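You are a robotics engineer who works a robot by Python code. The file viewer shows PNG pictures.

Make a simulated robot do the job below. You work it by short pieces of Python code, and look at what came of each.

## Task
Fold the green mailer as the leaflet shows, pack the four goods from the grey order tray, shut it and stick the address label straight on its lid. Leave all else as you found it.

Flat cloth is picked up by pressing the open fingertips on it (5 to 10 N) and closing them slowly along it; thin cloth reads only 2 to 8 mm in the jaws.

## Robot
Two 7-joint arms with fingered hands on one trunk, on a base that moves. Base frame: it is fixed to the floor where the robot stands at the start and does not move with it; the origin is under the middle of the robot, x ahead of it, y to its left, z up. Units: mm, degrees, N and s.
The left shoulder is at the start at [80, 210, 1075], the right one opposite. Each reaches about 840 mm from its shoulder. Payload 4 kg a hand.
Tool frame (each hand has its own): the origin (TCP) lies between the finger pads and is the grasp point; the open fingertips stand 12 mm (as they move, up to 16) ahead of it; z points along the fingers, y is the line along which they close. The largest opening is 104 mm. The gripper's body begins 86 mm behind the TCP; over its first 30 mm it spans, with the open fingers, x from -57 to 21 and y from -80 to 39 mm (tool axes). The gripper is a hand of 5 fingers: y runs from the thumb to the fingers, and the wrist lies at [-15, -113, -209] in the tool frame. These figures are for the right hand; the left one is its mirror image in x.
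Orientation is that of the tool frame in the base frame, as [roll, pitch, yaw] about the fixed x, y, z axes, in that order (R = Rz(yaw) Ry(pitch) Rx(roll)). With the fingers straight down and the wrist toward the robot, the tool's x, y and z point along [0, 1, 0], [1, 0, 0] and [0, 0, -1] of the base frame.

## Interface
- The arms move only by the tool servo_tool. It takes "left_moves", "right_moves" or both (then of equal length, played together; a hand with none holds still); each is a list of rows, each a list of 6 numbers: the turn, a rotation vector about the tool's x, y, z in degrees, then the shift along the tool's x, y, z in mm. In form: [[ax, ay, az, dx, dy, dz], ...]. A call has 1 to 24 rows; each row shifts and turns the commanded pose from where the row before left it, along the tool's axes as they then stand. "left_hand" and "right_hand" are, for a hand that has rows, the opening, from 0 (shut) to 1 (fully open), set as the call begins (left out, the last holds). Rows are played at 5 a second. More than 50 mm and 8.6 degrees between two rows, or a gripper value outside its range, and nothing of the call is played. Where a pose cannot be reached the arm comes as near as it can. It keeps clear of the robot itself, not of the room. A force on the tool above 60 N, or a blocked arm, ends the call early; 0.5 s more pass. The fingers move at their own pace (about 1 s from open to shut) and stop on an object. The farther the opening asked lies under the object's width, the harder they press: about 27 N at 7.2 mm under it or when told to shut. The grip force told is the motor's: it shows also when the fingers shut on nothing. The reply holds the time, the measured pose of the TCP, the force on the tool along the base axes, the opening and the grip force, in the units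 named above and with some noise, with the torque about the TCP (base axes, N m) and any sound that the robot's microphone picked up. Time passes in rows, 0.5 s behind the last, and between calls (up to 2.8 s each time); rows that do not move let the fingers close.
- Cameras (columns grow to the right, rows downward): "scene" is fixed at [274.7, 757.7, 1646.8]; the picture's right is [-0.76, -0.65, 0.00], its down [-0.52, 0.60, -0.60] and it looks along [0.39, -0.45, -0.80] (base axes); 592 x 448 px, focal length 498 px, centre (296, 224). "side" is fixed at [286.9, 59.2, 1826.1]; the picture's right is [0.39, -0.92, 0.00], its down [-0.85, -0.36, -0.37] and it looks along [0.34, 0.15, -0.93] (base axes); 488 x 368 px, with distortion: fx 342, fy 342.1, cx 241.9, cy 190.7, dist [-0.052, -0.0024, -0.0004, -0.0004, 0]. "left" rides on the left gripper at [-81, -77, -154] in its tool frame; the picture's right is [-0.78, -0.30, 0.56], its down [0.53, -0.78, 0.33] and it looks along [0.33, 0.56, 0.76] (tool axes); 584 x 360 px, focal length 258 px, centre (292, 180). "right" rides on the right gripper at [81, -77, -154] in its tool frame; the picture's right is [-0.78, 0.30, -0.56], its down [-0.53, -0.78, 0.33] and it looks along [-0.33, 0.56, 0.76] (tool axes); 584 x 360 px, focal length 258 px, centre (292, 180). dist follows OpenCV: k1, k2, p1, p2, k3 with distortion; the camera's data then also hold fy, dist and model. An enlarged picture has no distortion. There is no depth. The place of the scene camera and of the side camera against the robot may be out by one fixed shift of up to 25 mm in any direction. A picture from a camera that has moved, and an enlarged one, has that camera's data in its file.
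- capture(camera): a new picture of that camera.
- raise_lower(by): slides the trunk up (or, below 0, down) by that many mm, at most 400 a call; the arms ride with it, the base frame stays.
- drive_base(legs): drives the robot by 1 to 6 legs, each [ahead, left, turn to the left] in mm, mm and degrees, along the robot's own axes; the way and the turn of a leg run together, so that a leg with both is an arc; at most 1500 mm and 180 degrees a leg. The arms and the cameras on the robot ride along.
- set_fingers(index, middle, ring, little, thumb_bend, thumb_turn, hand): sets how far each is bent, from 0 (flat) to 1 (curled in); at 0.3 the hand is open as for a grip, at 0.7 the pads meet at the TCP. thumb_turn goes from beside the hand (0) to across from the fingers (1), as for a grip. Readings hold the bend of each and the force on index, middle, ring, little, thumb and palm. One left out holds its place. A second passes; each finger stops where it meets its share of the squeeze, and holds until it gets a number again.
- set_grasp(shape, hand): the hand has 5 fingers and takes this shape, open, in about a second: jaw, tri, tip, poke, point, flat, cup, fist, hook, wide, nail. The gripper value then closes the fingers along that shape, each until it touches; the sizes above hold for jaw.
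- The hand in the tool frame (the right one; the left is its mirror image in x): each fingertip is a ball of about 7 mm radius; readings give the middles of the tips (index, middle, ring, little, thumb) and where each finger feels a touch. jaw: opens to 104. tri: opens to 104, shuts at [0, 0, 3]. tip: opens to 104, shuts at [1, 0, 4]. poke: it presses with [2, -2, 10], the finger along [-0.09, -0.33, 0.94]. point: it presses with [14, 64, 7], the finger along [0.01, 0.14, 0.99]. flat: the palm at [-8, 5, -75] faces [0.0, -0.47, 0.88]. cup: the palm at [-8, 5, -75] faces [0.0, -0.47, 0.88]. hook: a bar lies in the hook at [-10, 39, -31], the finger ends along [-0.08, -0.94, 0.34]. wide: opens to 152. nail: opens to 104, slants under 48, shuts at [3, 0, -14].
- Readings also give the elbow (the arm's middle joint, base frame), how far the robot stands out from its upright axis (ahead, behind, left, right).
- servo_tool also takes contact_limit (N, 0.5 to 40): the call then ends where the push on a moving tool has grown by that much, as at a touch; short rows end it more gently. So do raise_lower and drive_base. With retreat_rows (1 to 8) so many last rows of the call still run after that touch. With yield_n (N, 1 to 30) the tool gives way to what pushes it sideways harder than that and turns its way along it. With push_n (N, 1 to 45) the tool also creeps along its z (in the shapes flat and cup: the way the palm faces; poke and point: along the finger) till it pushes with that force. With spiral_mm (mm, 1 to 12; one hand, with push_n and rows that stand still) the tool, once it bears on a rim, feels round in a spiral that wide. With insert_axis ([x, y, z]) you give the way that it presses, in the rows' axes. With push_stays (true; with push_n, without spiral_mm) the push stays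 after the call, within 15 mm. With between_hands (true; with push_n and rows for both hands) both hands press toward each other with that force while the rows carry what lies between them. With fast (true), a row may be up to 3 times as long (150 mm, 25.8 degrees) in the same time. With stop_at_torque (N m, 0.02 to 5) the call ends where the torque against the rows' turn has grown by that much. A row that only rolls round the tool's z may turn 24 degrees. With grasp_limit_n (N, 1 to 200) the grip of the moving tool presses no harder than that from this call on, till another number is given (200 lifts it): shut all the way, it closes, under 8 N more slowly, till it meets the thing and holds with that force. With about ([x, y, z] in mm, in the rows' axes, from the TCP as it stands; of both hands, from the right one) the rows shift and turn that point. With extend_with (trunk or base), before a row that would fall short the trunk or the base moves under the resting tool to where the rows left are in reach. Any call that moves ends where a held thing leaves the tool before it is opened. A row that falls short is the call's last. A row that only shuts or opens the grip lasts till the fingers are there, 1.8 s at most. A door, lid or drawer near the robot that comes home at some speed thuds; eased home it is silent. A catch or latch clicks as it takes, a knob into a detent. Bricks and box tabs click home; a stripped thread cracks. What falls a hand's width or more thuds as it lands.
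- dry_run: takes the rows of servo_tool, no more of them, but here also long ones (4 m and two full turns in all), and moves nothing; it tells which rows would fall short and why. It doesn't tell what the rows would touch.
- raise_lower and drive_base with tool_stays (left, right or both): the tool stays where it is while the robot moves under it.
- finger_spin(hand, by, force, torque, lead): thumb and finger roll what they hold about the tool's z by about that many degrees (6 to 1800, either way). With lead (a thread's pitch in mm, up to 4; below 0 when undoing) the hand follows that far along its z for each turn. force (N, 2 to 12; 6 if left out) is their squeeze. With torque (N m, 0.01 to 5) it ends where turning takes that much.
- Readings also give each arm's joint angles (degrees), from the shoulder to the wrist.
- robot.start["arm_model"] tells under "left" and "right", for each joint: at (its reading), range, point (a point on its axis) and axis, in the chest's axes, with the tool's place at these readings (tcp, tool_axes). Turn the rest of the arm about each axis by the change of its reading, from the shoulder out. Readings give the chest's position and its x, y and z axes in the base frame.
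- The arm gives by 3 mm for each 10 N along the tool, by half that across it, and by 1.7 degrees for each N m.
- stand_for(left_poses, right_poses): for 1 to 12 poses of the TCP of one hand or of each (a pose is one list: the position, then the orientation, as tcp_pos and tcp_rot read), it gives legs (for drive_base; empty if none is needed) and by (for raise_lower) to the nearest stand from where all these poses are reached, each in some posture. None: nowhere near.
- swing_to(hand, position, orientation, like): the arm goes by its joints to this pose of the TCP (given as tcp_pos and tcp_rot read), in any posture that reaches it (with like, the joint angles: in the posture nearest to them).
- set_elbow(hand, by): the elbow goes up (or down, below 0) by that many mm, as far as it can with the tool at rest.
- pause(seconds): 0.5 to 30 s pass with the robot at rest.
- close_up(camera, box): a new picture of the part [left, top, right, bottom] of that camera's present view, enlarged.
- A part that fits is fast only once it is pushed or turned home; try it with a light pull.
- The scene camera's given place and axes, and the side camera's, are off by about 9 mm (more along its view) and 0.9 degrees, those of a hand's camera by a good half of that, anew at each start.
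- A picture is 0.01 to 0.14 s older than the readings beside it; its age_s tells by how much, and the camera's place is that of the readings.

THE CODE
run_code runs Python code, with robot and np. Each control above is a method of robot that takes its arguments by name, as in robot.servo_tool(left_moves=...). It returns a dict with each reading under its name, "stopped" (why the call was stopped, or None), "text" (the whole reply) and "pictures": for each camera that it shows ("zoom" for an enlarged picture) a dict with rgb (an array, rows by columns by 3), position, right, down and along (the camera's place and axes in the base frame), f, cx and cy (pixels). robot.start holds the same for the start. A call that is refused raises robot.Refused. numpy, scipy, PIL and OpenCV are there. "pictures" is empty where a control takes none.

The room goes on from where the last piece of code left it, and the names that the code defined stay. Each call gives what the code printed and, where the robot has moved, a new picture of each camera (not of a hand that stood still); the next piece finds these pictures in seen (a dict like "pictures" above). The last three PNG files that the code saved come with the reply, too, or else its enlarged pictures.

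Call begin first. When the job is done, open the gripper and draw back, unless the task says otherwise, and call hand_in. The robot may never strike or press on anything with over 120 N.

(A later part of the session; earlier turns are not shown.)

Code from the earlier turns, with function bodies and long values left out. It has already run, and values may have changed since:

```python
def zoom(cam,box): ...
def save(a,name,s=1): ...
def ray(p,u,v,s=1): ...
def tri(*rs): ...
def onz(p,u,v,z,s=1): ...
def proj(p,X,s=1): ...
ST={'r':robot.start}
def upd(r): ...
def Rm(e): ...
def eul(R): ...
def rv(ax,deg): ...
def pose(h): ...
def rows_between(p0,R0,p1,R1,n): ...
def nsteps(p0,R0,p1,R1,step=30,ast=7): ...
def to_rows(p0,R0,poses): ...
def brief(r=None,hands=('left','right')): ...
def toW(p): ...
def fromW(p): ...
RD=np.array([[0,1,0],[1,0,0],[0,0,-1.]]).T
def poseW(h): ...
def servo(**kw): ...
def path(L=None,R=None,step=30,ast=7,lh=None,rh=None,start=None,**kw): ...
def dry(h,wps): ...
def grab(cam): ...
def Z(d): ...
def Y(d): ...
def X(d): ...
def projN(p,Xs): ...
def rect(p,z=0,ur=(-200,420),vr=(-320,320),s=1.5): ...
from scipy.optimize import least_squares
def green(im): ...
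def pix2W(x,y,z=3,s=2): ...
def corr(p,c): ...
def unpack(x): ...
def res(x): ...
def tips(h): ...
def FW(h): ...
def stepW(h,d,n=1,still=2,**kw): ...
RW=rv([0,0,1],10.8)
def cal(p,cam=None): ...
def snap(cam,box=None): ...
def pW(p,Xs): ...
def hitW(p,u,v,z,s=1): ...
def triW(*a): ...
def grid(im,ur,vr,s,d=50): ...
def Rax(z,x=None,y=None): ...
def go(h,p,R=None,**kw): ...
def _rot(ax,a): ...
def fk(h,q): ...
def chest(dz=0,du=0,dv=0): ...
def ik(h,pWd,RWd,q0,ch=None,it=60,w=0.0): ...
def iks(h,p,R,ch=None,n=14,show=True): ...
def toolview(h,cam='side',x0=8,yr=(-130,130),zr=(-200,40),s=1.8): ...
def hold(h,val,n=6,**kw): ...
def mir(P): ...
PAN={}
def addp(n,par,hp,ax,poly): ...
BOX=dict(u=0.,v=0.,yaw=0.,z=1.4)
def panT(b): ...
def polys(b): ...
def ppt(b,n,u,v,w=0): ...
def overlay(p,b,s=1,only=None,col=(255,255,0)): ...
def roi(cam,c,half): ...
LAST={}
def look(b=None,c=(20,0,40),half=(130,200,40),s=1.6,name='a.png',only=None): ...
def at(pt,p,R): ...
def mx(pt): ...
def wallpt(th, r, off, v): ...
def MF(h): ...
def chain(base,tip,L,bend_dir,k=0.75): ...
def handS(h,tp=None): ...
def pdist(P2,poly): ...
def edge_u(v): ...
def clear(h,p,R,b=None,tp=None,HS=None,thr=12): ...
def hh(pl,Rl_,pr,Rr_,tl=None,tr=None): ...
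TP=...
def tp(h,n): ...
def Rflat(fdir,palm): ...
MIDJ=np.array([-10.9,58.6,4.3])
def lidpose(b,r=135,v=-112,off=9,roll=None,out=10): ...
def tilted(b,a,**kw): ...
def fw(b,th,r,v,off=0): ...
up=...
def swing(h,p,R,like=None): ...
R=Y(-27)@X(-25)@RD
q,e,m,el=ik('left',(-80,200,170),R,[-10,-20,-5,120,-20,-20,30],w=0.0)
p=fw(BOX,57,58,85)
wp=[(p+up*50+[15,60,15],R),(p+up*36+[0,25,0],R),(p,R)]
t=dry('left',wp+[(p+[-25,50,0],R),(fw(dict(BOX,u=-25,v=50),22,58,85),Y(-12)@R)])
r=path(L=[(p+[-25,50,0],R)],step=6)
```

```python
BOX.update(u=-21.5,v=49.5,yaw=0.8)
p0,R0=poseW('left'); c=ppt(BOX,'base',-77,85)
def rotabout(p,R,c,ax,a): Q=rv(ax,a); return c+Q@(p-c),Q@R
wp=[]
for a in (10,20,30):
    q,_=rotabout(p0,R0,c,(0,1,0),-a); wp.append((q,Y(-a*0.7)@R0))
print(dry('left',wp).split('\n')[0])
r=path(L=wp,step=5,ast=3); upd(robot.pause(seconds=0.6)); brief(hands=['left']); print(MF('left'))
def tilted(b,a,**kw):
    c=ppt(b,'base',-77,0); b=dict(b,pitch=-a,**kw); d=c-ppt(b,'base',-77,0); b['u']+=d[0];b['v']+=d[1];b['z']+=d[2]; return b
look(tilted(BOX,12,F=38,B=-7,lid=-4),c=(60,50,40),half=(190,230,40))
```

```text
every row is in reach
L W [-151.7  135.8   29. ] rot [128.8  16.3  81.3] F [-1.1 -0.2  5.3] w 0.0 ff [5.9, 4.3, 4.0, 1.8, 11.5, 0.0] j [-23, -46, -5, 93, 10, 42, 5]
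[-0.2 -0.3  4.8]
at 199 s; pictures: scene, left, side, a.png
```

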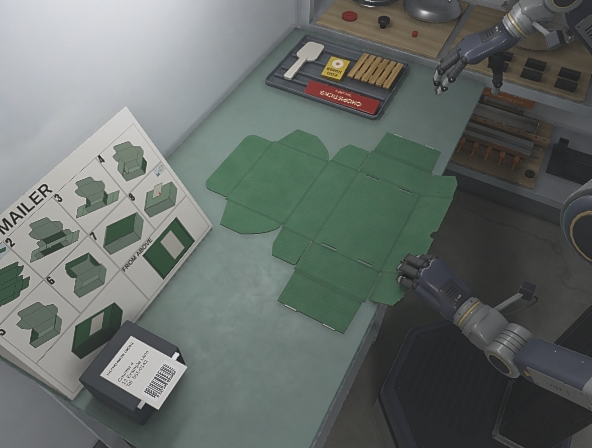

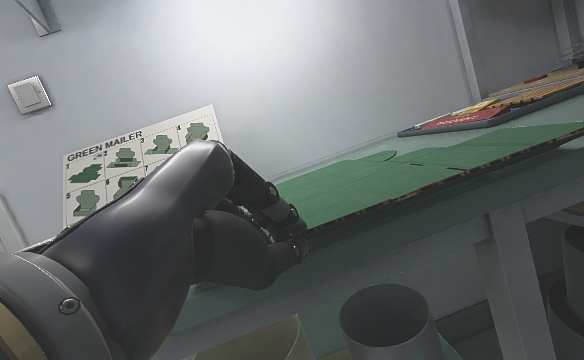

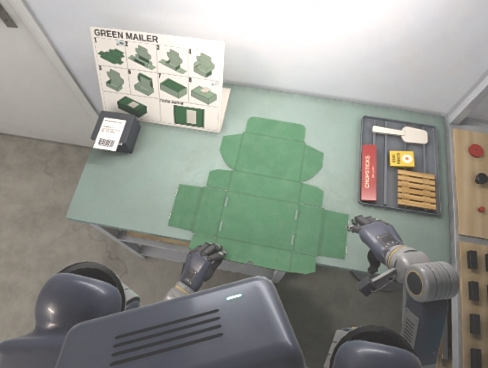

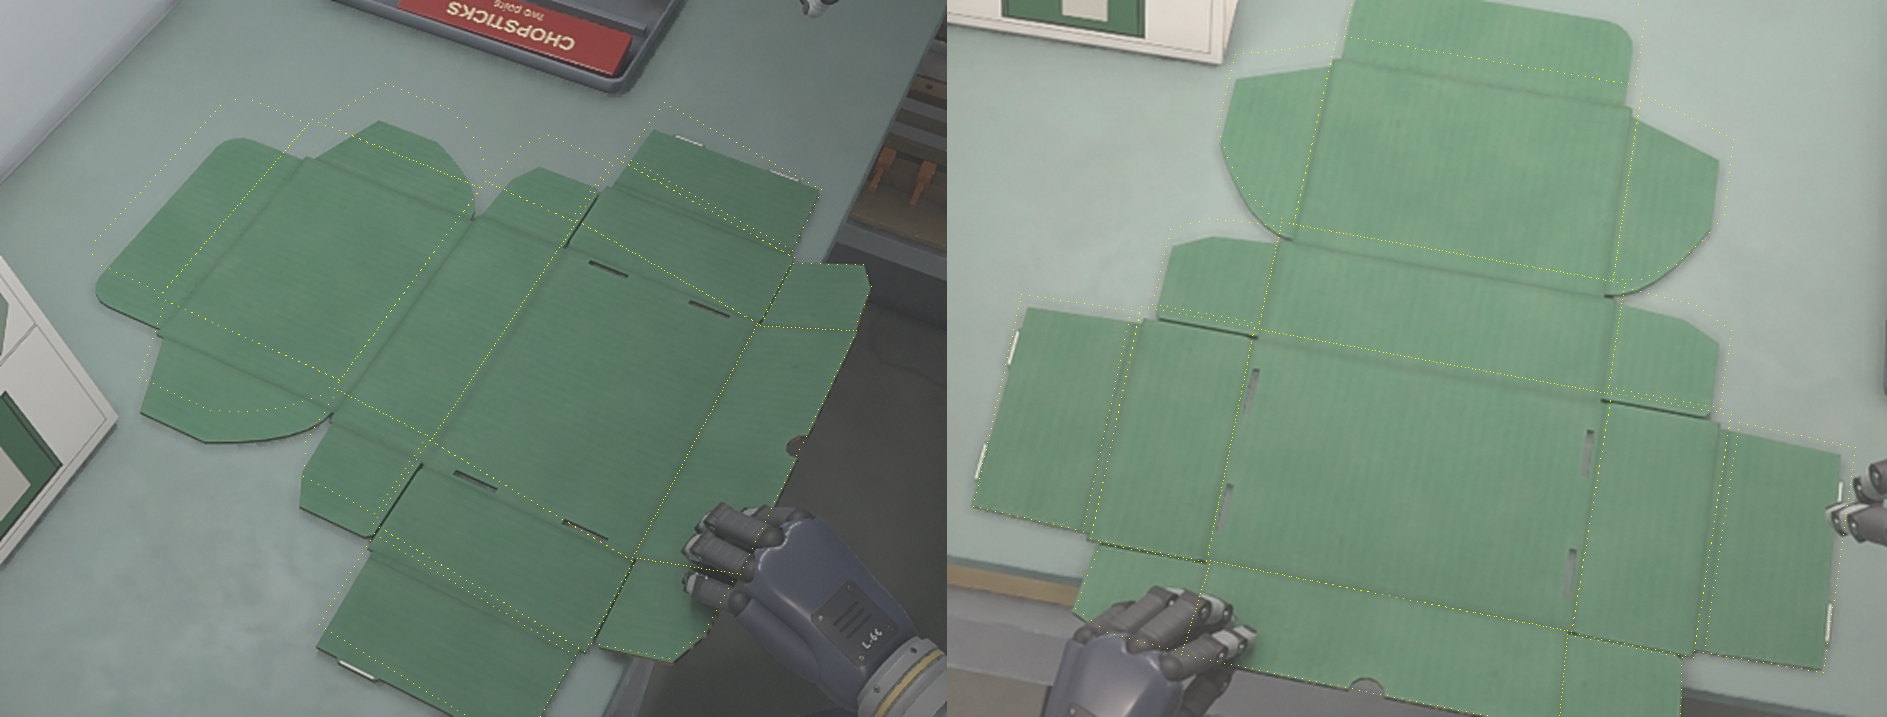

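```python
q,_=rotabout(p0,R0,c,(0,1,0),-15)
r=path(L=[(q,Y(-21)@R0)],step=5,ast=3); upd(robot.pause(seconds=1)); print(poseW('left')[0],MF('left'),RW.T@np.array(ST['r']['left_torque'])*100)
for dz in (20,40,70):
    r=path(L=[(q+[dz*0.15,0,dz],Y(-21)@R0)],step=6); upd(robot.pause(seconds=1.5)); print(poseW('left')[0],MF('left'),RW.T@np.array(ST['r']['left_torque'])*100,ST['r']['left_finger forces'])
look(None,c=(60,50,40),half=(190,230,40))
```

```text
[-144.   132.    34.4] [-0.6  0.8  1.7] [11.4 -4.2 -6. ]
[-139.5  133.3   59.5] [-0.1 -0.1 -0.5] [ 4.5 -2.9 -7. ] [6.3, 2.3, 0.8, 0.7, 10.4, 0.1]
[-137.2  132.3   75.3] [-0.2  0.2 -0.5] [ 1.4  1.8 -3. ] [8.1, 1.6, 0.4, 0.6, 11.4, 0.1]
[-132.9  133.6  110. ] [ 0.1 -0.  -0.5] [-0.6  2.2 -2. ] [8.6, 1.3, 0.5, 1.1, 11.8, 0.0]
at 212 s; pictures: scene, left, side, a.png
```

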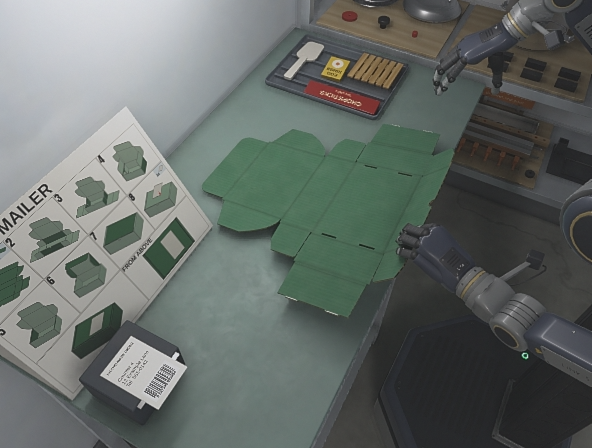

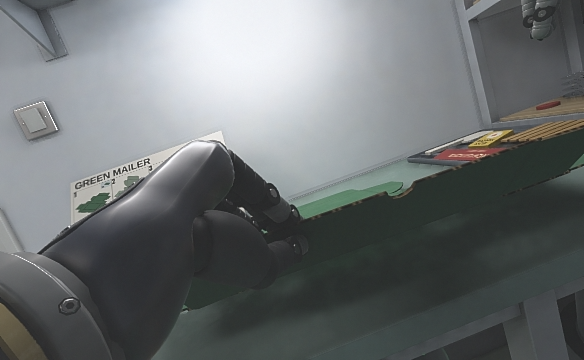

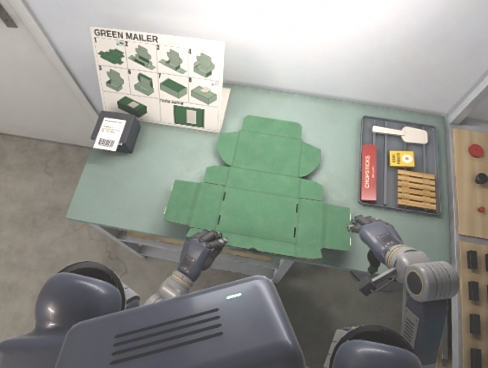

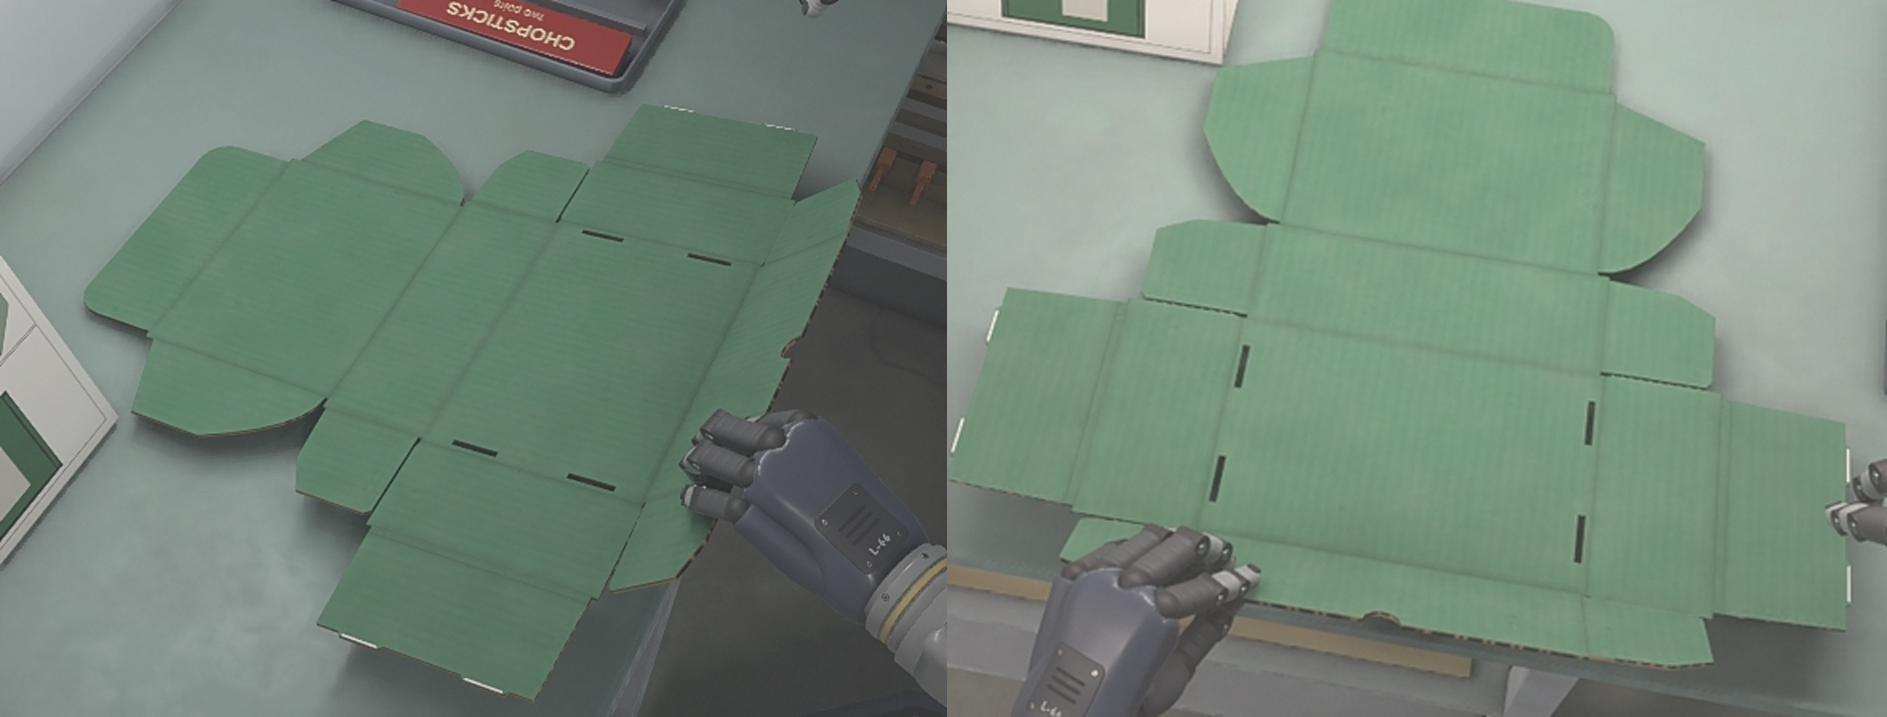

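```python
def cpt(x,y):
    if x<LAST['w']: return LAST['scene'],(x+0.5)/LAST['s'][0]-0.5,(y+0.5)/LAST['s'][0]-0.5
    return LAST['side'],(x-LAST['w']+0.5)/LAST['s'][1]-0.5,(y+0.5)/LAST['s'][1]-0.5
def fit(b,keys,pts,prior=0.02):
    ob=[((cpt(*t[:2]) if not isinstance(t[0],dict) else t[:3]),t[-3:]) for t in pts]
    x0=np.array([b.get(k,0) for k in keys],float)
    def f(x):
        bb=dict(b,**dict(zip(keys,x)));T=panT(bb);r=[]
        for (p,u,v),(n,a,c) in ob: r+=list(pW(p,T[n][0]@[a,c,0]+T[n][1])[0]-[u,v])
        return np.r_[r,(x-x0)*prior]
    s_=least_squares(f,x0,loss='soft_l1'); out=dict(b,**{k:round(float(v),1) for k,v in zip(keys,s_.x)})
    print({k:out[k] for k in keys},'res',np.abs(s_.fun[:2*len(ob)]).max().round(1)); return out
b=fit(BOX,['u','v','z','yaw','pitch','roll','F','B','lid','SL','SR'],[(364,121,'DR',271,-173),(423,134,'DR',214,-173),(133,412,'DL',271,173),(201,435,'DL',214,173),(641,105,'IR',70.5,-274),(817,136,'IR',-72,-274),(318,625,'IL',70.5,274),(533,698,'IL',-72,274),(296,491,'eBL',133,187),(148,336,'lid',300,107),(292,159,'lid',300,-107),
(1217,69,'DL',271,173),(1705,143,'DR',271,-173),(1008,289,'IL',70.5,274),(949,480,'IL',-72,274),(1845,423,'IR',70.5,-274),(1844,630,'IR',-72,-274),(1715,318,'eBR',133,-187),(1156,229,'eBL',133,187),(1585,657,'F',-152,-115),(1314,48,'lid',300,107),(1616,95,'lid',300,-107),(1591,423,'base',40,-112),(1579,538,'base',-41,-112),(1242,366,'base',40,112),(1217,478,'base',-41,112),(602,235,'base',40,-112),(709,259,'base',-41,-112),(475,448,'base',40,112),(591,482,'base',-41,112)])
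for n,u,v in[('base',-77,0),('base',76,-115),('B',152,-110),('DR',214,-173),('lid',300,-107),('T',370,0),('T',370,84),('T',370,-84)]: print(n,u,v,ppt(b,n,u,v))
```

```text
{'u': -16.6, 'v': 53.6, 'z': 49.6, 'yaw': 3.1, 'pitch': 10.4, 'roll': 1.5, 'F': 38.5, 'B': 3.6, 'lid': 0.7, 'SL': -0.0, 'SR': -0.8} res 2.1
base -77 0 [-92.2  49.5  63.5]
base 76 -115 [ 63.7 -57.2  32.9]
B 152 -110 [138.8 -48.2  24. ]
DR 214 -173 [ 203.5 -107.9   15.8]
lid 300 -107 [285.6 -37.6   8.4]
T 370 0 [349.9  72.9   3.7]
T 370 84 [345.7 156.8   5.9]
T 370 -84 [354.  -11.    1.5]
at 212 s; pictures: none, as the robot has not moved
```

```python
p1,R1=poseW('left')
r=path(L=[(p1+[16,0,70],Y(8)@R1)],step=8); brief(r,['left'])
look(None,c=(60,50,60),half=(190,230,50))
b=dict(b,pitch=19,z=b['z']+60,u=b['u']+12)
for out,rr,vv,off in[(0,115,-120,14),(-8,115,-120,14),(5,110,-125,14)]:
    p,R=lidpose(b,r=rr,v=vv,off=off,roll=0,out=out); print(p,clear('right',p,R,b,tp('right','jaw'),thr=20)); iks('right',p,R,n=6)
```

```text
L W [-117.2  133.2  178.5] rot [137.3  18.8  83.5] F [-0.2 -0.4 -0.6] w 0.0 ff [7.6, 2.1, 0.4, 0.5, 10.7, 0.1] j [-18, -54, -4, 132, 12, 2, 4]
[190.8 -60.7  96.9] {'lid': (9.4, 'idx3'), 'eBR': (0.1, 'lit1'), 'DR': (-9.9, 'idx2')}
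   [ 12  62   5   8  47 -88  67] margin 6 elbow [-107. -207.  292.] 
   [ 14  63 -24   8  74 -86  68] margin 6 elbow [-109. -226.  295.] 
[190.8 -52.5  96.9] {'lid': (9.3, 'idx3'), 'eBR': (-4.5, 'lit2'), 'DR': (-9.0, 'idx2')}
   [ -3  67  85  23 -35 -91  62] margin 21 elbow [ -84. -124.  331.] 
   [ 16  59 -35  22  76 -84  80] margin 20 elbow [-122. -238.  281.] 
   [  -2   72  109   22  120   87 -121] margin 20 elbow [ -72. -128.  363.] 
[186.2 -71.   97.4] {'lid': (13.9, 'idx3'), 'eBR': (2.3, 'lit1'), 'DR': (-7.8, 'idx1')}
   none
at 216 s; pictures: scene, left, side, a.png
```

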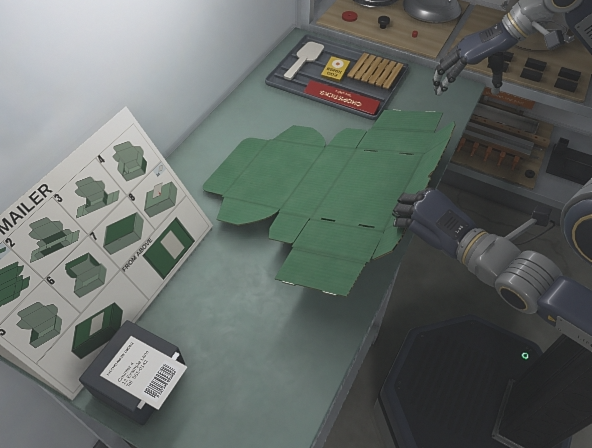

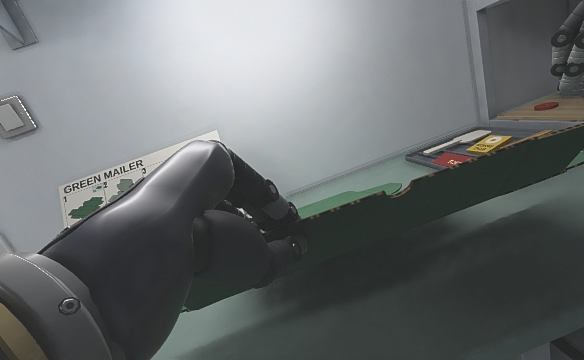

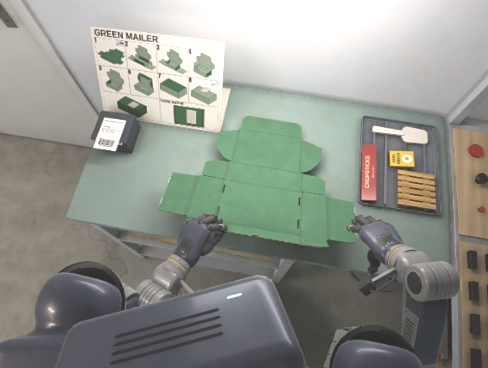

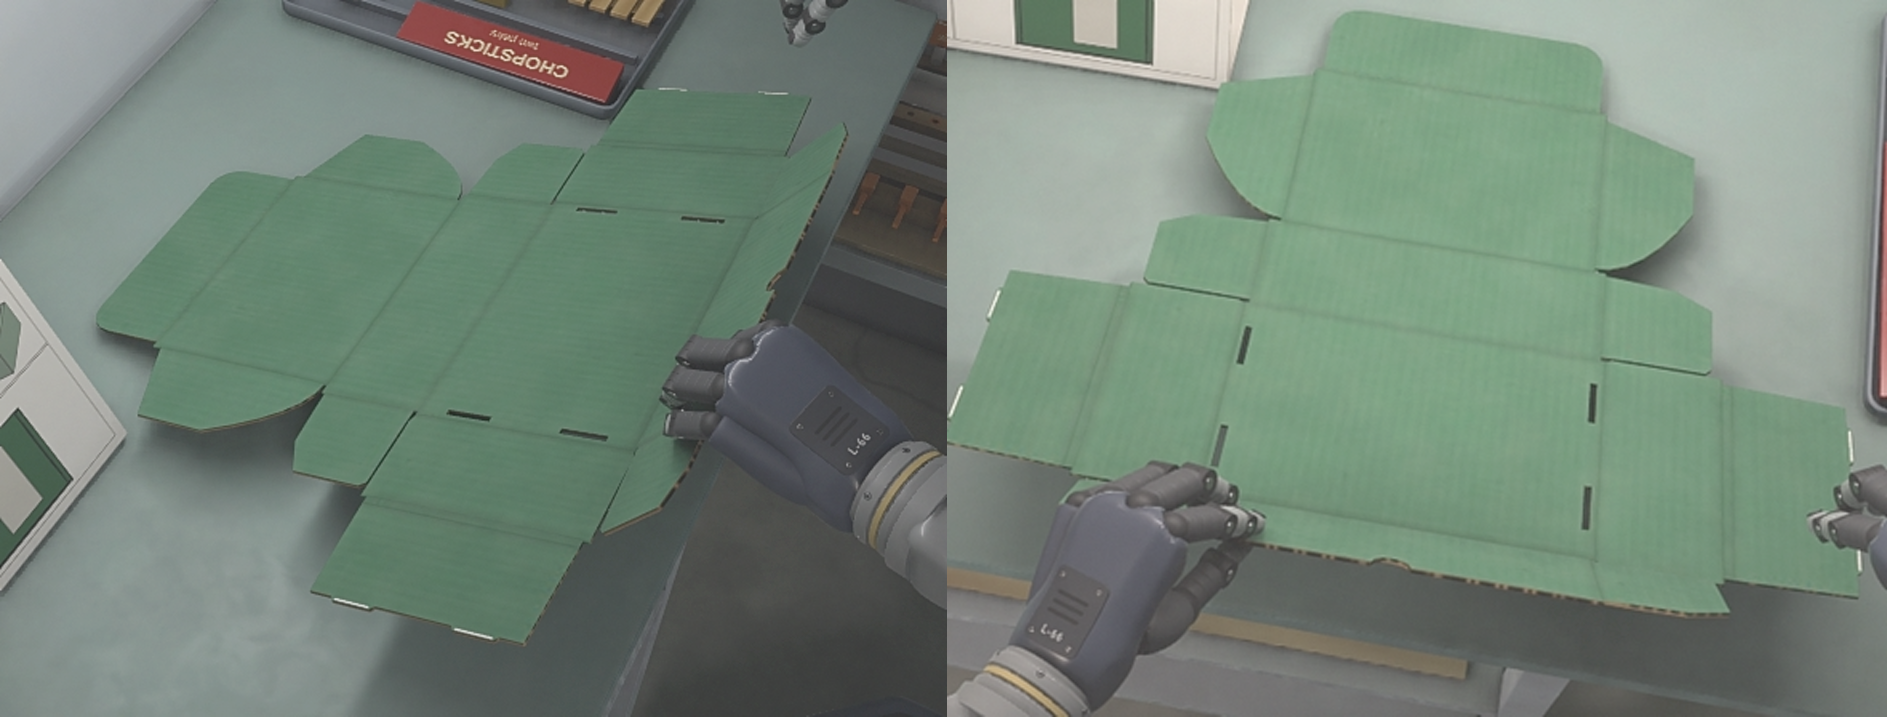

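```python
from scipy.ndimage import map_coordinates, gaussian_filter
def occluders():
    out=[]
    for h in('left','right'):
        p,R=poseW(h);Sx,_=handS(h); out.append(np.c_[Sx[:,:3]@R.T+p,Sx[:,3]+4])
        wr=p+R@[15 if h=='left' else -15,-113,-209]; el=toW(ST['r'][h+'_elbow']); sh=chest()[0]+[78,210 if h=='left' else -210,0]
        for a,c in((wr,el),(el,sh)): out.append(np.array([[*(a+(c-a)*t),60] for t in np.linspace(0,1,8)]))
    return np.vstack(out)
HINGE_EDGE={'base':[0,1,2,3],'F':[0,1,3],'B':[0,1,2,3],'lid':[0,1,2,3]}
def edges_of(n):
    P=PAN[n]['poly'];E=[]
    for i in range(len(P)):
        a,c=P[i],P[(i+1)%len(P)]; E.append((a,c))
    return E
def autofit(b,keys,views,panels=None,wins=(14,8,4,3),prior=0.05,verbose=True,skip=()):
    occ=occluders(); b=dict(b); xs=np.array([b.get(k,0) for k in keys],float)
    F=[]
    for p in views:
        im=p['rgb'].astype(np.float32); g=gaussian_filter(green(im),0.8)*8; l=gaussian_filter(np.log(im.mean(-1)+8),0.8)*1.2; F.append((g,l))
    for win in wins:
        T=panT(b); obs_=[]
        for p,(g,l) in zip(views,F):
            o=toW(p['position']); sc=p['f']/np.linalg.norm(o-[b['u'],b['v'],0])
            for n in (panels or PAN):
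                if n in skip or n[0]=='P': continue
                for a,c in edges_of(n):
                    L=np.linalg.norm(c-a); m=max(1,int(L/9)); ts=(np.arange(m)+0.5)/m; loc=a+(c-a)*ts[:,None]; Xs=loc@T[n][0].T+T[n][1]
                    vis=np.ones(m,bool); D=Xs-o; dist=np.linalg.norm(D,axis=1); Dn=D/dist[:,None]
                    for n2,(R2,t2) in T.items():
                        if n2==n: continue
                        den=Dn@R2[:,2]; tt=((t2-o)@R2[:,2])/np.where(abs(den)<1e-6,1e-6,den); H=((o+Dn*tt[:,None])-t2)@R2
                        vis&=~((tt>0)&(tt<dist-5)&(pdist(H[:,:2],PAN[n2]['poly'])<1))
                    if p['cam'] in('scene','side') or True:
                        oc=occ[np.linalg.norm(occ[:,:3]-o,axis=1)>occ[:,3]+25]
                        tt=(oc[:,:3]-o)@Dn.T; dd=np.linalg.norm((oc[:,None,:3]-o)-tt[...,None]*Dn[None],axis=-1); vis&=~((dd<oc[:,3:4])&(tt<dist[None])&(tt>0)).any(0)
                    q=pW(p,Xs); q2=pW(p,Xs+T[n][0]@((c-a)/L)); tn=q2-q; tl=np.linalg.norm(tn,axis=1); nr=np.c_[-tn[:,1],tn[:,0]]/np.maximum(tl,1e-6)[:,None]
                    wpx=max(2.5,win*sc); ss=np.arange(-wpx-1,wpx+1.01,0.5)
                    for i in np.where(vis&(tl>0.25*sc))[0]:
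                        pts=q[i]+ss[:,None]*nr[i]
                        if pts.min()<2 or pts[:,0].max()>g.shape[1]-3 or pts[:,1].max()>g.shape[0]-3: continue
                        e=np.hypot(np.gradient(map_coordinates(g,pts.T[::-1],order=1)),np.gradient(map_coordinates(l,pts.T[::-1],order=1)))*2
                        j=(e*(1-0.4*(ss/wpx)**2))[2:-2].argmax()+2
                        if e[j]>0.06: obs_.append((p,n,loc[i],pts[j],nr[i],1/sc))
        grp={}
        for o_ in obs_: grp.setdefault((id(o_[0]),o_[1]),[]).append(o_)
        G_=[(v[0][0],v[0][1],np.array([x[2] for x in v]),np.array([x[3] for x in v]),np.array([x[4] for x in v]),v[0][5]) for v in grp.values()]
        def f(x):
            T=panT(dict(b,**dict(zip(keys,x)))); return np.concatenate([((pW(p,loc@T[n][0].T+T[n][1])-tg)*nr).sum(1)*k for p,n,loc,tg,nr,k in G_]+[(x-xs)*prior])
        s_=least_squares(f,np.array([b.get(k,0) for k in keys],float),loss='cauchy',f_scale=max(1.2,win/4)); b.update({k:round(float(v),1) for k,v in zip(keys,s_.x)})
    if verbose: print({k:b[k] for k in keys},'n',len(obs_),'med',np.median(np.abs(s_.fun[:len(obs_)])).round(2))
    return b
b=autofit(b,['u','v','z','yaw','pitch','roll','F','B','lid'],[LAST['scene'],LAST['side']],wins=(20,12,6,3))
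def show(b,name='a.png',only=None):
    i1=overlay(LAST['scene'],b,LAST['s'][0],only); i2=overlay(LAST['side'],b,LAST['s'][1],only); h=min(i1.shape[0],i2.shape[0]); save(np.hstack([i1[:h],i2[:h]]),name)
show(b)
HSj=handS('right',TP['jaw']); qn=[20,55,-30,40,80,-85,70]
for yaw in(0,20,35):
  for out in(0,10,20):
    for rr,vv in[(125,-135),(150,-140)]:
        pt=ppt(b,'lid',76+rr,vv,-17); zt=Z(-yaw)@np.array([0,np.cos(np.radians(out)),np.sin(np.radians(out))]); n2=Y(8)@np.array([0,0,1.])
        p,R=at(MIDJ,pt,Rax(zt,y=-n2)); q,e,m,el=ik('right',p,R,qn,w=0.2)
        print(yaw,out,rr,pt,clear('right',p,R,b,HS=HSj,thr=10),round(e),round(m),q.round())
```

```text
{'u': -9.8, 'v': 53.7, 'z': 103.6, 'yaw': 3.2, 'pitch': 17.9, 'roll': 2.0, 'F': 40.1, 'B': 1.6, 'lid': 2.2} n 608 med 0.53
0 0 125 [184.6 -70.2  26. ] {'DR': (-4.9, 'idx1')} 140 0 [ 10.  73. -25.   2.  76. -88.  63.]
0 0 150 [209.1 -73.8  19.8] {'DR': (-4.4, 'idx2'), 'table': (5.8, 'mid2')} 352 0 [  4.  84. -25.   2.  78. -85.  50.]
0 10 125 [184.6 -70.2  26. ] {'DR': (1.2, 'idx1'), 'table': (5.0, 'mid1')} 339 0 [  7.  81. -22.   2.  81. -91.  45.]
0 10 150 [209.1 -73.8  19.8] {'DR': (1.5, 'idx2'), 'table': (-1.3, 'mid1')} 416 0 [  5.  85. -23.   2.  81. -90.  39.]
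0 20 125 [184.6 -70.2  26. ] {'DR': (6.9, 'idx3'), 'table': (-2.2, 'mid1')} 450 0 [  6.  84. -22.   2.  84. -98.  29.]
0 20 150 [209.1 -73.8  19.8] {'DR': (6.9, 'idx3'), 'table': (-8.4, 'mid1'), 'tray': (14.1, 'palm')} 547 0 [  3.  89. -23.   2.  84. -98.  21.]
20 0 125 [184.6 -70.2  26. ] {'eBR': (-4.9, 'lit1'), 'DR': (-0.2, 'idx2')} 0 32 [ 24.  48. -30.  34.  77. -77.  95.]
20 0 150 [209.1 -73.8  19.8] {'DR': (0.2, 'idx2'), 'table': (5.8, 'mid2')} 0 16 [ 18.  56. -28.  18.  79. -76.  88.]
20 10 125 [184.6 -70.2  26. ] {'eBR': (4.4, 'lit1'), 'DR': (5.0, 'idx2'), 'table': (5.0, 'mid1')} 0 22 [ 23.  49. -25.  24.  85. -79.  82.]
20 10 150 [209.1 -73.8  19.8] {'DR': (5.0, 'idx2'), 'table': (-1.3, 'mid1')} 51 0 [ 16.  62. -12.   2.  78. -78.  69.]
20 20 125 [184.6 -70.2  26. ] {'DR': (7.0, 'idx3'), 'table': (-2.2, 'mid1')} 43 0 [ 19.  58.  -7.   2.  81. -84.  63.]
20 20 150 [209.1 -73.8  19.8] {'DR': (7.0, 'idx3'), 'table': (-8.4, 'mid1'), 'tray': (13.7, 'palm')} 111 0 [ 18.  62.  -8.   2.  83. -83.  60.]
35 0 125 [184.6 -70.2  26. ] {'eBR': (-10.4, 'lit1'), 'DR': (2.4, 'idx2')} 0 48 [ 29.  35. -31.  56.  68. -67. 113.]
35 0 150 [209.1 -73.8  19.8] {'eBR': (-3.0, 'lit1'), 'DR': (2.0, 'idx2'), 'table': (5.8, 'mid2')} 0 45 [ 25.  40. -29.  47.  71. -65. 109.]
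35 10 125 [184.6 -70.2  26. ] {'eBR': (0.4, 'palm'), 'DR': (6.9, 'idx2'), 'table': (5.0, 'mid1')} 0 48 [ 29.  32. -26.  51.  78. -67.  99.]
35 10 150 [209.1 -73.8  19.8] {'eBR': (4.7, 'palm'), 'DR': (6.7, 'idx2'), 'table': (-1.3, 'mid1')} 0 39 [ 25.  38. -24.  41.  81. -66.  95.]
35 20 125 [184.6 -70.2  26. ] {'IR': (-3.9, 'wrist'), 'DR': (7.2, 'idx3'), 'table': (-2.2, 'mid1')} 0 40 [ 27.  32. -20.  42.  89. -69.  85.]
35 20 150 [209.1 -73.8  19.8] {'IR': (8.4, 'wrist'), 'DR': (7.2, 'idx3'), 'table': (-8.4, 'mid1'), 'tray': (19.4, 'wrist')} 0 28 [ 22.  38. -13.  30.  88. -70.  79.]
at 216 s; pictures: a.png
```

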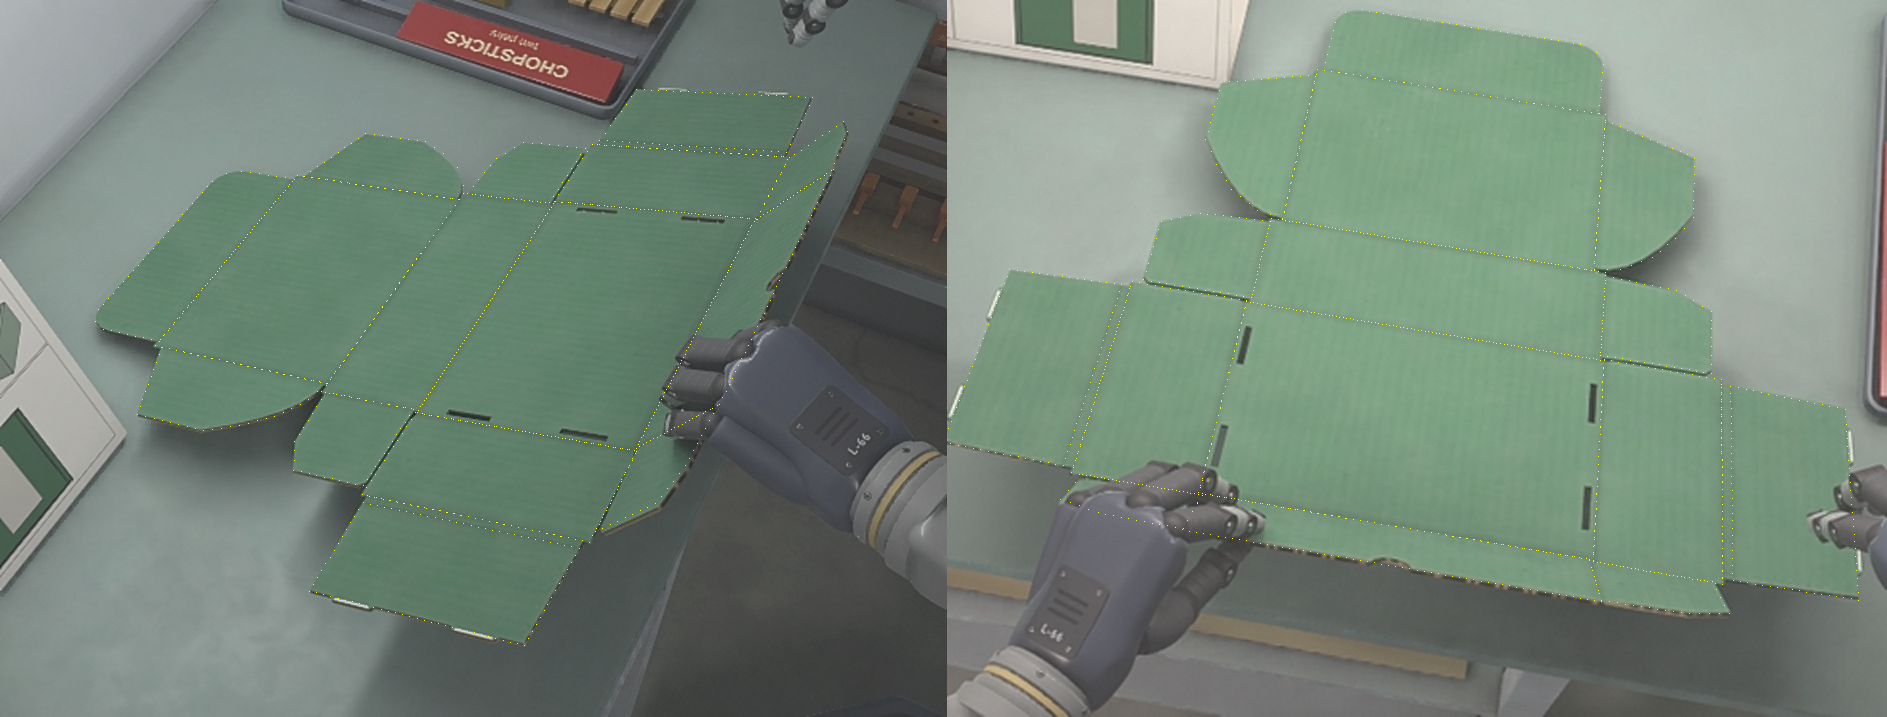

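```python
p1,R1=poseW('left'); r=path(L=[(p1+[4,0,20],Y(3)@R1)],step=8)
look(None,c=(60,50,60),half=(190,230,50)); b=autofit(dict(b,z=b['z']+16,pitch=20),['u','v','z','yaw','pitch','roll','F','B','lid'],[LAST['scene'],LAST['side']])
yaw,out=24,8
pt=ppt(b,'lid',76+128,-133,-19); zt=Z(-yaw)@np.array([0,np.cos(np.radians(out)),np.sin(np.radians(out))]); n2=Y(10)@np.array([0,0,1.])
pI,RI=at(MIDJ,pt,Rax(zt,y=-n2)); zh=zt*[1,1,0]
for q in [pI,pI-zh*30,pI-zh*60,pI-zh*60+[0,0,40],pI-zh*70+[0,0,130]]: print(q,clear('right',q,RI,b,HS=HSj,thr=15))
go('right',(-40,-260,260),Z(30)@RD)
pS=pI-zh*70+[-20,0,150]
q,e,m,el=ik('right',pS,RI,[24,45,-28,40,80,-78,88],w=0.2); print(q,e,m,el)
print(dry('right',[(pS,RI),(pI-zh*60,RI),(pI,RI)]).split('\n')[0]); brief()
```

```text
{'u': -9.0, 'v': 54.1, 'z': 118.2, 'yaw': 3.4, 'pitch': 20.1, 'roll': 2.6, 'F': 40.3, 'B': 1.6, 'lid': 2.1} n 608 med 0.56
[198.  -86.2  84.3] {'eBR': (2.2, 'lit1'), 'DR': (6.2, 'idx2'), 'table': (9.9, 'mid1')}
[ 185.9 -113.3   84.3] {'eBR': (13.1, 'lit2'), 'DR': (11.3, 'idx3'), 'table': (9.9, 'mid1')}
[ 173.8 -140.4   84.3] {'IR': (8.5, 'palm'), 'table': (9.9, 'mid1'), 'tray': (8.4, 'palm')}
[ 173.8 -140.4  124.3] {'eBR': (-0.4, 'lit3')}
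[ 169.8 -149.5  214.3] {}
[ 51.6  50.9 -51.8  65.7  97.7 -83.8 115.9] 0.0029464355041595434 31.159820602329788 [-230.  -343.   249.1]
right hand would fall short: row 1, 2, 3 (row 1: joint 1, 2 at its end (1 is at the shoulder); short by 172.0 mm and 126.0 degrees; another posture of the arm reaches the last pose; with extend_with the robot looks for a place from which the rows are in reach)
L W [-112.8  132.2  198.1] rot [140.3  19.6  84.6] F [-0.5 -0.6 -0.4] w 0.0 ff [8.1, 0.8, 0.6, 1.0, 10.6, 0.0] j [-15, -53, -5, 138, 12, -8, 4]
R W [ -40.6 -260.4  258.7] rot [179.6  -0.2 131. ] F [-0.2  0.5  0.1] w 94.9 ff [0.1, 0.1, 0.0, 0.1, 0.0, 0.1] j [-94, -58, 120, 116, 78, -91, -13]
at 222 s; pictures: scene, right, left, side, a.png
```

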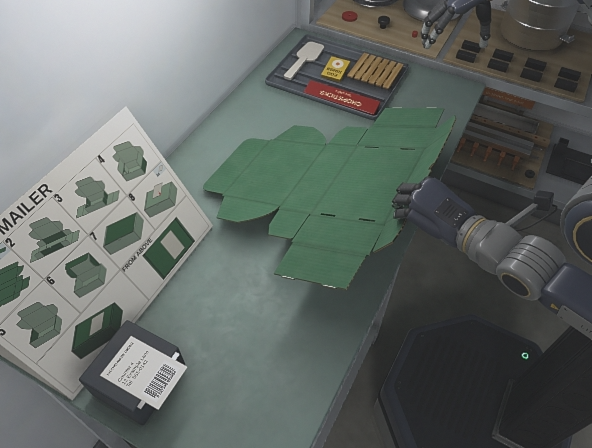

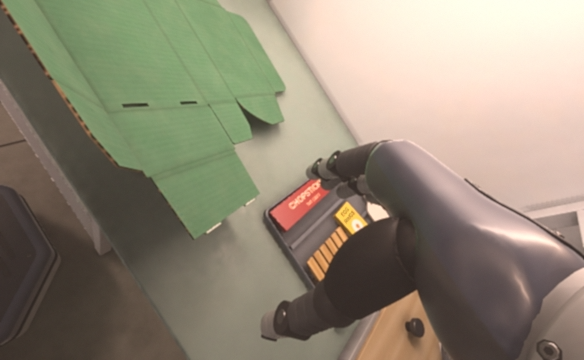

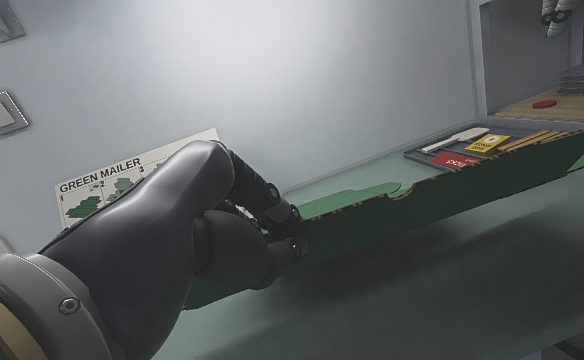

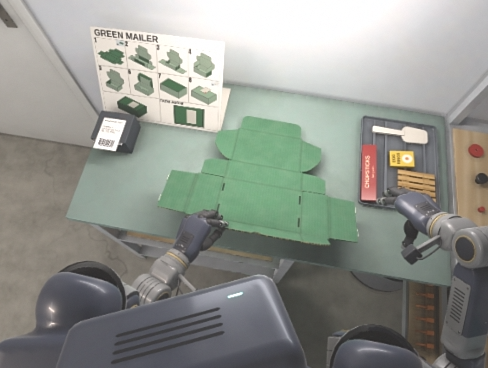

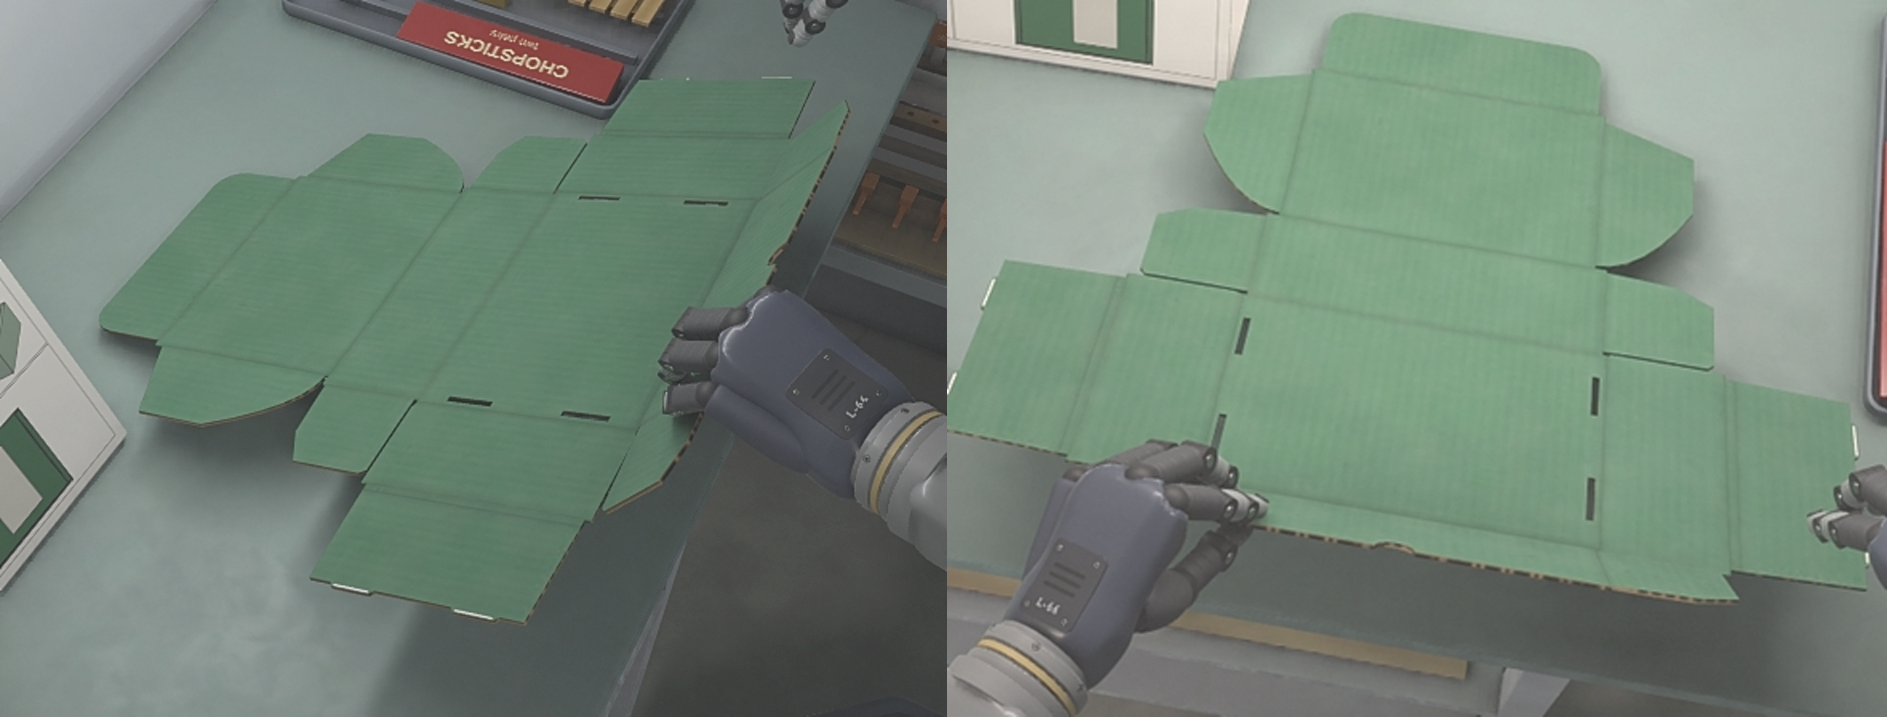

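```python
def simswing(h,q1,b=None,n=12,q0=None):
    q0=np.array(ST['r'][h+'_joint angles'] if q0 is None else q0);c,Rc=chest();HS=handS(h);lo=np.full(3,1e9);hi=-lo
    for t in np.linspace(0,1,n):
        q=q0+(np.array(q1)-q0)*t;p,R,pts,_=fk(h,q);p=c+Rc@p;R=Rc@R;el=c+Rc@pts[3];wr=c+Rc@pts[5]
        print(round(t,2),p.round(),'el',el.round(),'wr',wr.round(),clear(h,p,R,b,HS=HS,thr=40))
pS=pI-zh*70+[-20,-20,200]
q,e,m,el=ik('right',pS,RI,[24,45,-28,40,80,-78,88],w=0.0); print(q,e,m)
simswing('right',q,b)
```

```text
[ 40.6  49.3 -24.2  66.4  82.5 -99.5 120.5] 1.1557083523317932e-05 15.515177847084814
0.0 [ -43. -261.  260.] el [-356. -407.  280.] wr [-134. -332.  468.] {}
0.09 [ -88. -252.  183.] el [-407. -372.  243.] wr [-142. -365.  386.] {}
0.18 [-121. -212.  132.] el [-440. -324.  212.] wr [-158. -371.  306.] {'IR': (-7.8, 'idx2')}
0.27 [-132. -156.  107.] el [-453. -271.  186.] wr [-168. -353.  237.] {'PR': (37.2, 'idx2'), 'IR': (-1.9, 'idx1')}
0.36 [-118.  -98.  108.] el [-444. -219.  166.] wr [-161. -319.  187.] {'eFR': (39.2, 'th1'), 'SR': (30.7, 'idx1'), 'PR': (27.0, 'palm'), 'IR': (8.9, 'palm'), 'table': (30.2, 'lit3')}
0.45 [-83. -51. 129.] el [-416. -176.  154.] wr [-135. -281.  163.] {'base': (25.7, 'idx2'), 'F': (9.6, 'th3'), 'eFR': (-5.6, 'th1'), 'SR': (-7.6, 'th1'), 'PR': (-7.9, 'th1'), 'IR': (-9.8, 'th1')}
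0.55 [-37. -21. 165.] el [-374. -149.  148.] wr [ -92. -253.  165.] {'base': (-8.5, 'idx1'), 'F': (32.0, 'th2'), 'eFR': (-7.5, 'palm'), 'SR': (-17.6, 'palm'), 'PR': (-18.1, 'palm'), 'IR': (-16.7, 'palm')}
0.64 [ 13. -12. 208.] el [-323. -142.  150.] wr [ -43. -243.  188.] {'base': (0.7, 'lit1'), 'eFR': (28.5, 'palm'), 'SR': (-1.6, 'palm'), 'PR': (22.1, 'palm'), 'IR': (6.8, 'wrist')}
0.73 [ 59. -22. 247.] el [-273. -157.  160.] wr [   4. -253.  228.] {}
0.82 [ 99. -50. 276.] el [-231. -193.  178.] wr [  39. -281.  276.] {}
0.91 [130. -98. 289.] el [-205. -244.  204.] wr [  59. -322.  325.] {}
1.0 [ 150. -169.  284.] el [-199. -303.  239.] wr [  62. -375.  368.] {}
at 222 s; pictures: none, as the robot has not moved
```

```python
qm=[-10,5,15,132,75,-40,20]
simswing('right',qm,b,n=8); print(); simswing('right',q,b,n=8,q0=qm)
```

```text
0.0 [ -43. -261.  260.] el [-356. -407.  280.] wr [-134. -332.  468.] {}
0.14 [ -69. -226.  203.] el [-406. -375.  246.] wr [-152. -331.  400.] {}
0.29 [ -82. -170.  177.] el [-441. -332.  217.] wr [-171. -312.  347.] {}
0.43 [ -76. -108.  188.] el [-458. -282.  193.] wr [-183. -280.  314.] {'eFR': (17.2, 'th2')}
0.57 [-55. -55. 234.] el [-454. -233.  173.] wr [-184. -243.  305.] {'F': (3.9, 'th3'), 'eFR': (11.0, 'th3')}
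0.71 [-31. -22. 308.] el [-433. -191.  159.] wr [-177. -210.  316.] {}
0.86 [-17. -10. 398.] el [-397. -162.  150.] wr [-168. -187.  343.] {}
1.0 [-24. -12. 489.] el [-352. -151.  147.] wr [-163. -172.  380.] {}

0.0 [-24. -12. 489.] el [-352. -151.  147.] wr [-163. -172.  380.] {}
0.14 [ 13.  -6. 466.] el [-319. -152.  150.] wr [-118. -182.  372.] {}
0.29 [ 48.  -5. 442.] el [-286. -161.  156.] wr [ -75. -195.  368.] {}
0.43 [ 81. -13. 417.] el [-256. -179.  166.] wr [ -35. -215.  366.] {}
0.57 [110. -31. 388.] el [-232. -203.  179.] wr [   1. -242.  366.] {}
0.71 [134. -62. 356.] el [-213. -233.  196.] wr [  30. -277.  367.] {}
0.86 [ 149. -109.  320.] el [-202. -267.  216.] wr [  52. -321.  367.] {}
1.0 [ 150. -169.  284.] el [-199. -303.  239.] wr [  62. -375.  368.] {}
at 222 s; pictures: none, as the robot has not moved
```

```python
def swingq(h,q):
    c,Rc=chest();p,R,_,_=fk(h,q); return swing(h,c+Rc@p,Rc@R,q)
qa=[-70,-45,95,134,78,-55,-5]
simswing('right',qa,b,n=5); print(); simswing('right',qm,b,n=6,q0=qa)
```

```text
0.0 [ -43. -261.  260.] el [-356. -407.  280.] wr [-134. -332.  468.] {}
0.25 [ -41. -237.  254.] el [-383. -397.  267.] wr [-153. -323.  446.] {}
0.5 [ -40. -209.  257.] el [-408. -384.  256.] wr [-172. -311.  428.] {}
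0.75 [ -40. -181.  271.] el [-430. -367.  245.] wr [-191. -297.  414.] {}
1.0 [ -40. -153.  297.] el [-448. -349.  234.] wr [-210. -281.  405.] {}

0.0 [ -40. -153.  297.] el [-448. -349.  234.] wr [-210. -281.  405.] {}
0.2 [ -45. -118.  285.] el [-467. -296.  204.] wr [-214. -266.  364.] {}
0.4 [-39. -79. 305.] el [-464. -242.  180.] wr [-210. -241.  340.] {}
0.6 [-28. -47. 354.] el [-441. -196.  162.] wr [-197. -213.  336.] {}
0.8 [-20. -26. 419.] el [-402. -164.  151.] wr [-180. -189.  351.] {}
1.0 [-24. -12. 489.] el [-352. -151.  147.] wr [-163. -172.  380.] {}
at 222 s; pictures: none, as the robot has not moved
```

```python
for qq in (qa,qm,q): swingq('right',qq)
pre=pI-zh*62
wp=[(pI-zh*85+[12,-15,110],RI),(pI-zh*75+[12,-5,35],RI),(pre+[6,0,0],RI),(pI,RI)]
print(dry('right',wp).split('\n')[0])
for i in range(len(wp)-1):
    for t in(0,0.5): qq=wp[i][0]*(1-t)+wp[i+1][0]*t; print(qq,clear('right',qq,RI,b,thr=15))
```

```text
R W [ -41.3 -153.8  297.6] rot [147.2 -13.3 126.8] F [ 0.1 -0.7 -0.2] w 94.9 ff [0.1, 0.0, 0.0, 0.0, 0.1, 0.0] j [-69, -62, 88, 134, 84, -38, -2]
elbow [-470.5 -397.1  308.7]
Traceback (most recent call last):
  File "code46", line 2, in <module>
    for qq in (qa,qm,q): swingq('right',qq)
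                         ~~~~~~^^^^^^^^^^^^
  File "code45", line 3, in swingq
    c,Rc=chest();p,R,_,_=fk(h,q); return swing(h,c+Rc@p,Rc@R,q)
                                         ~~~~~^^^^^^^^^^^^^^^^^
  File "code35", line 5, in swing
    r=upd(robot.swing_to(**kw)); brief(r,[h]); print('elbow',toW(r[h+'_elbow'])); return r
          ~~~~~~~~~~~~~~^^^^^^
Refused: it found no way there; nothing moved
at 226 s; pictures: scene, right, side
```

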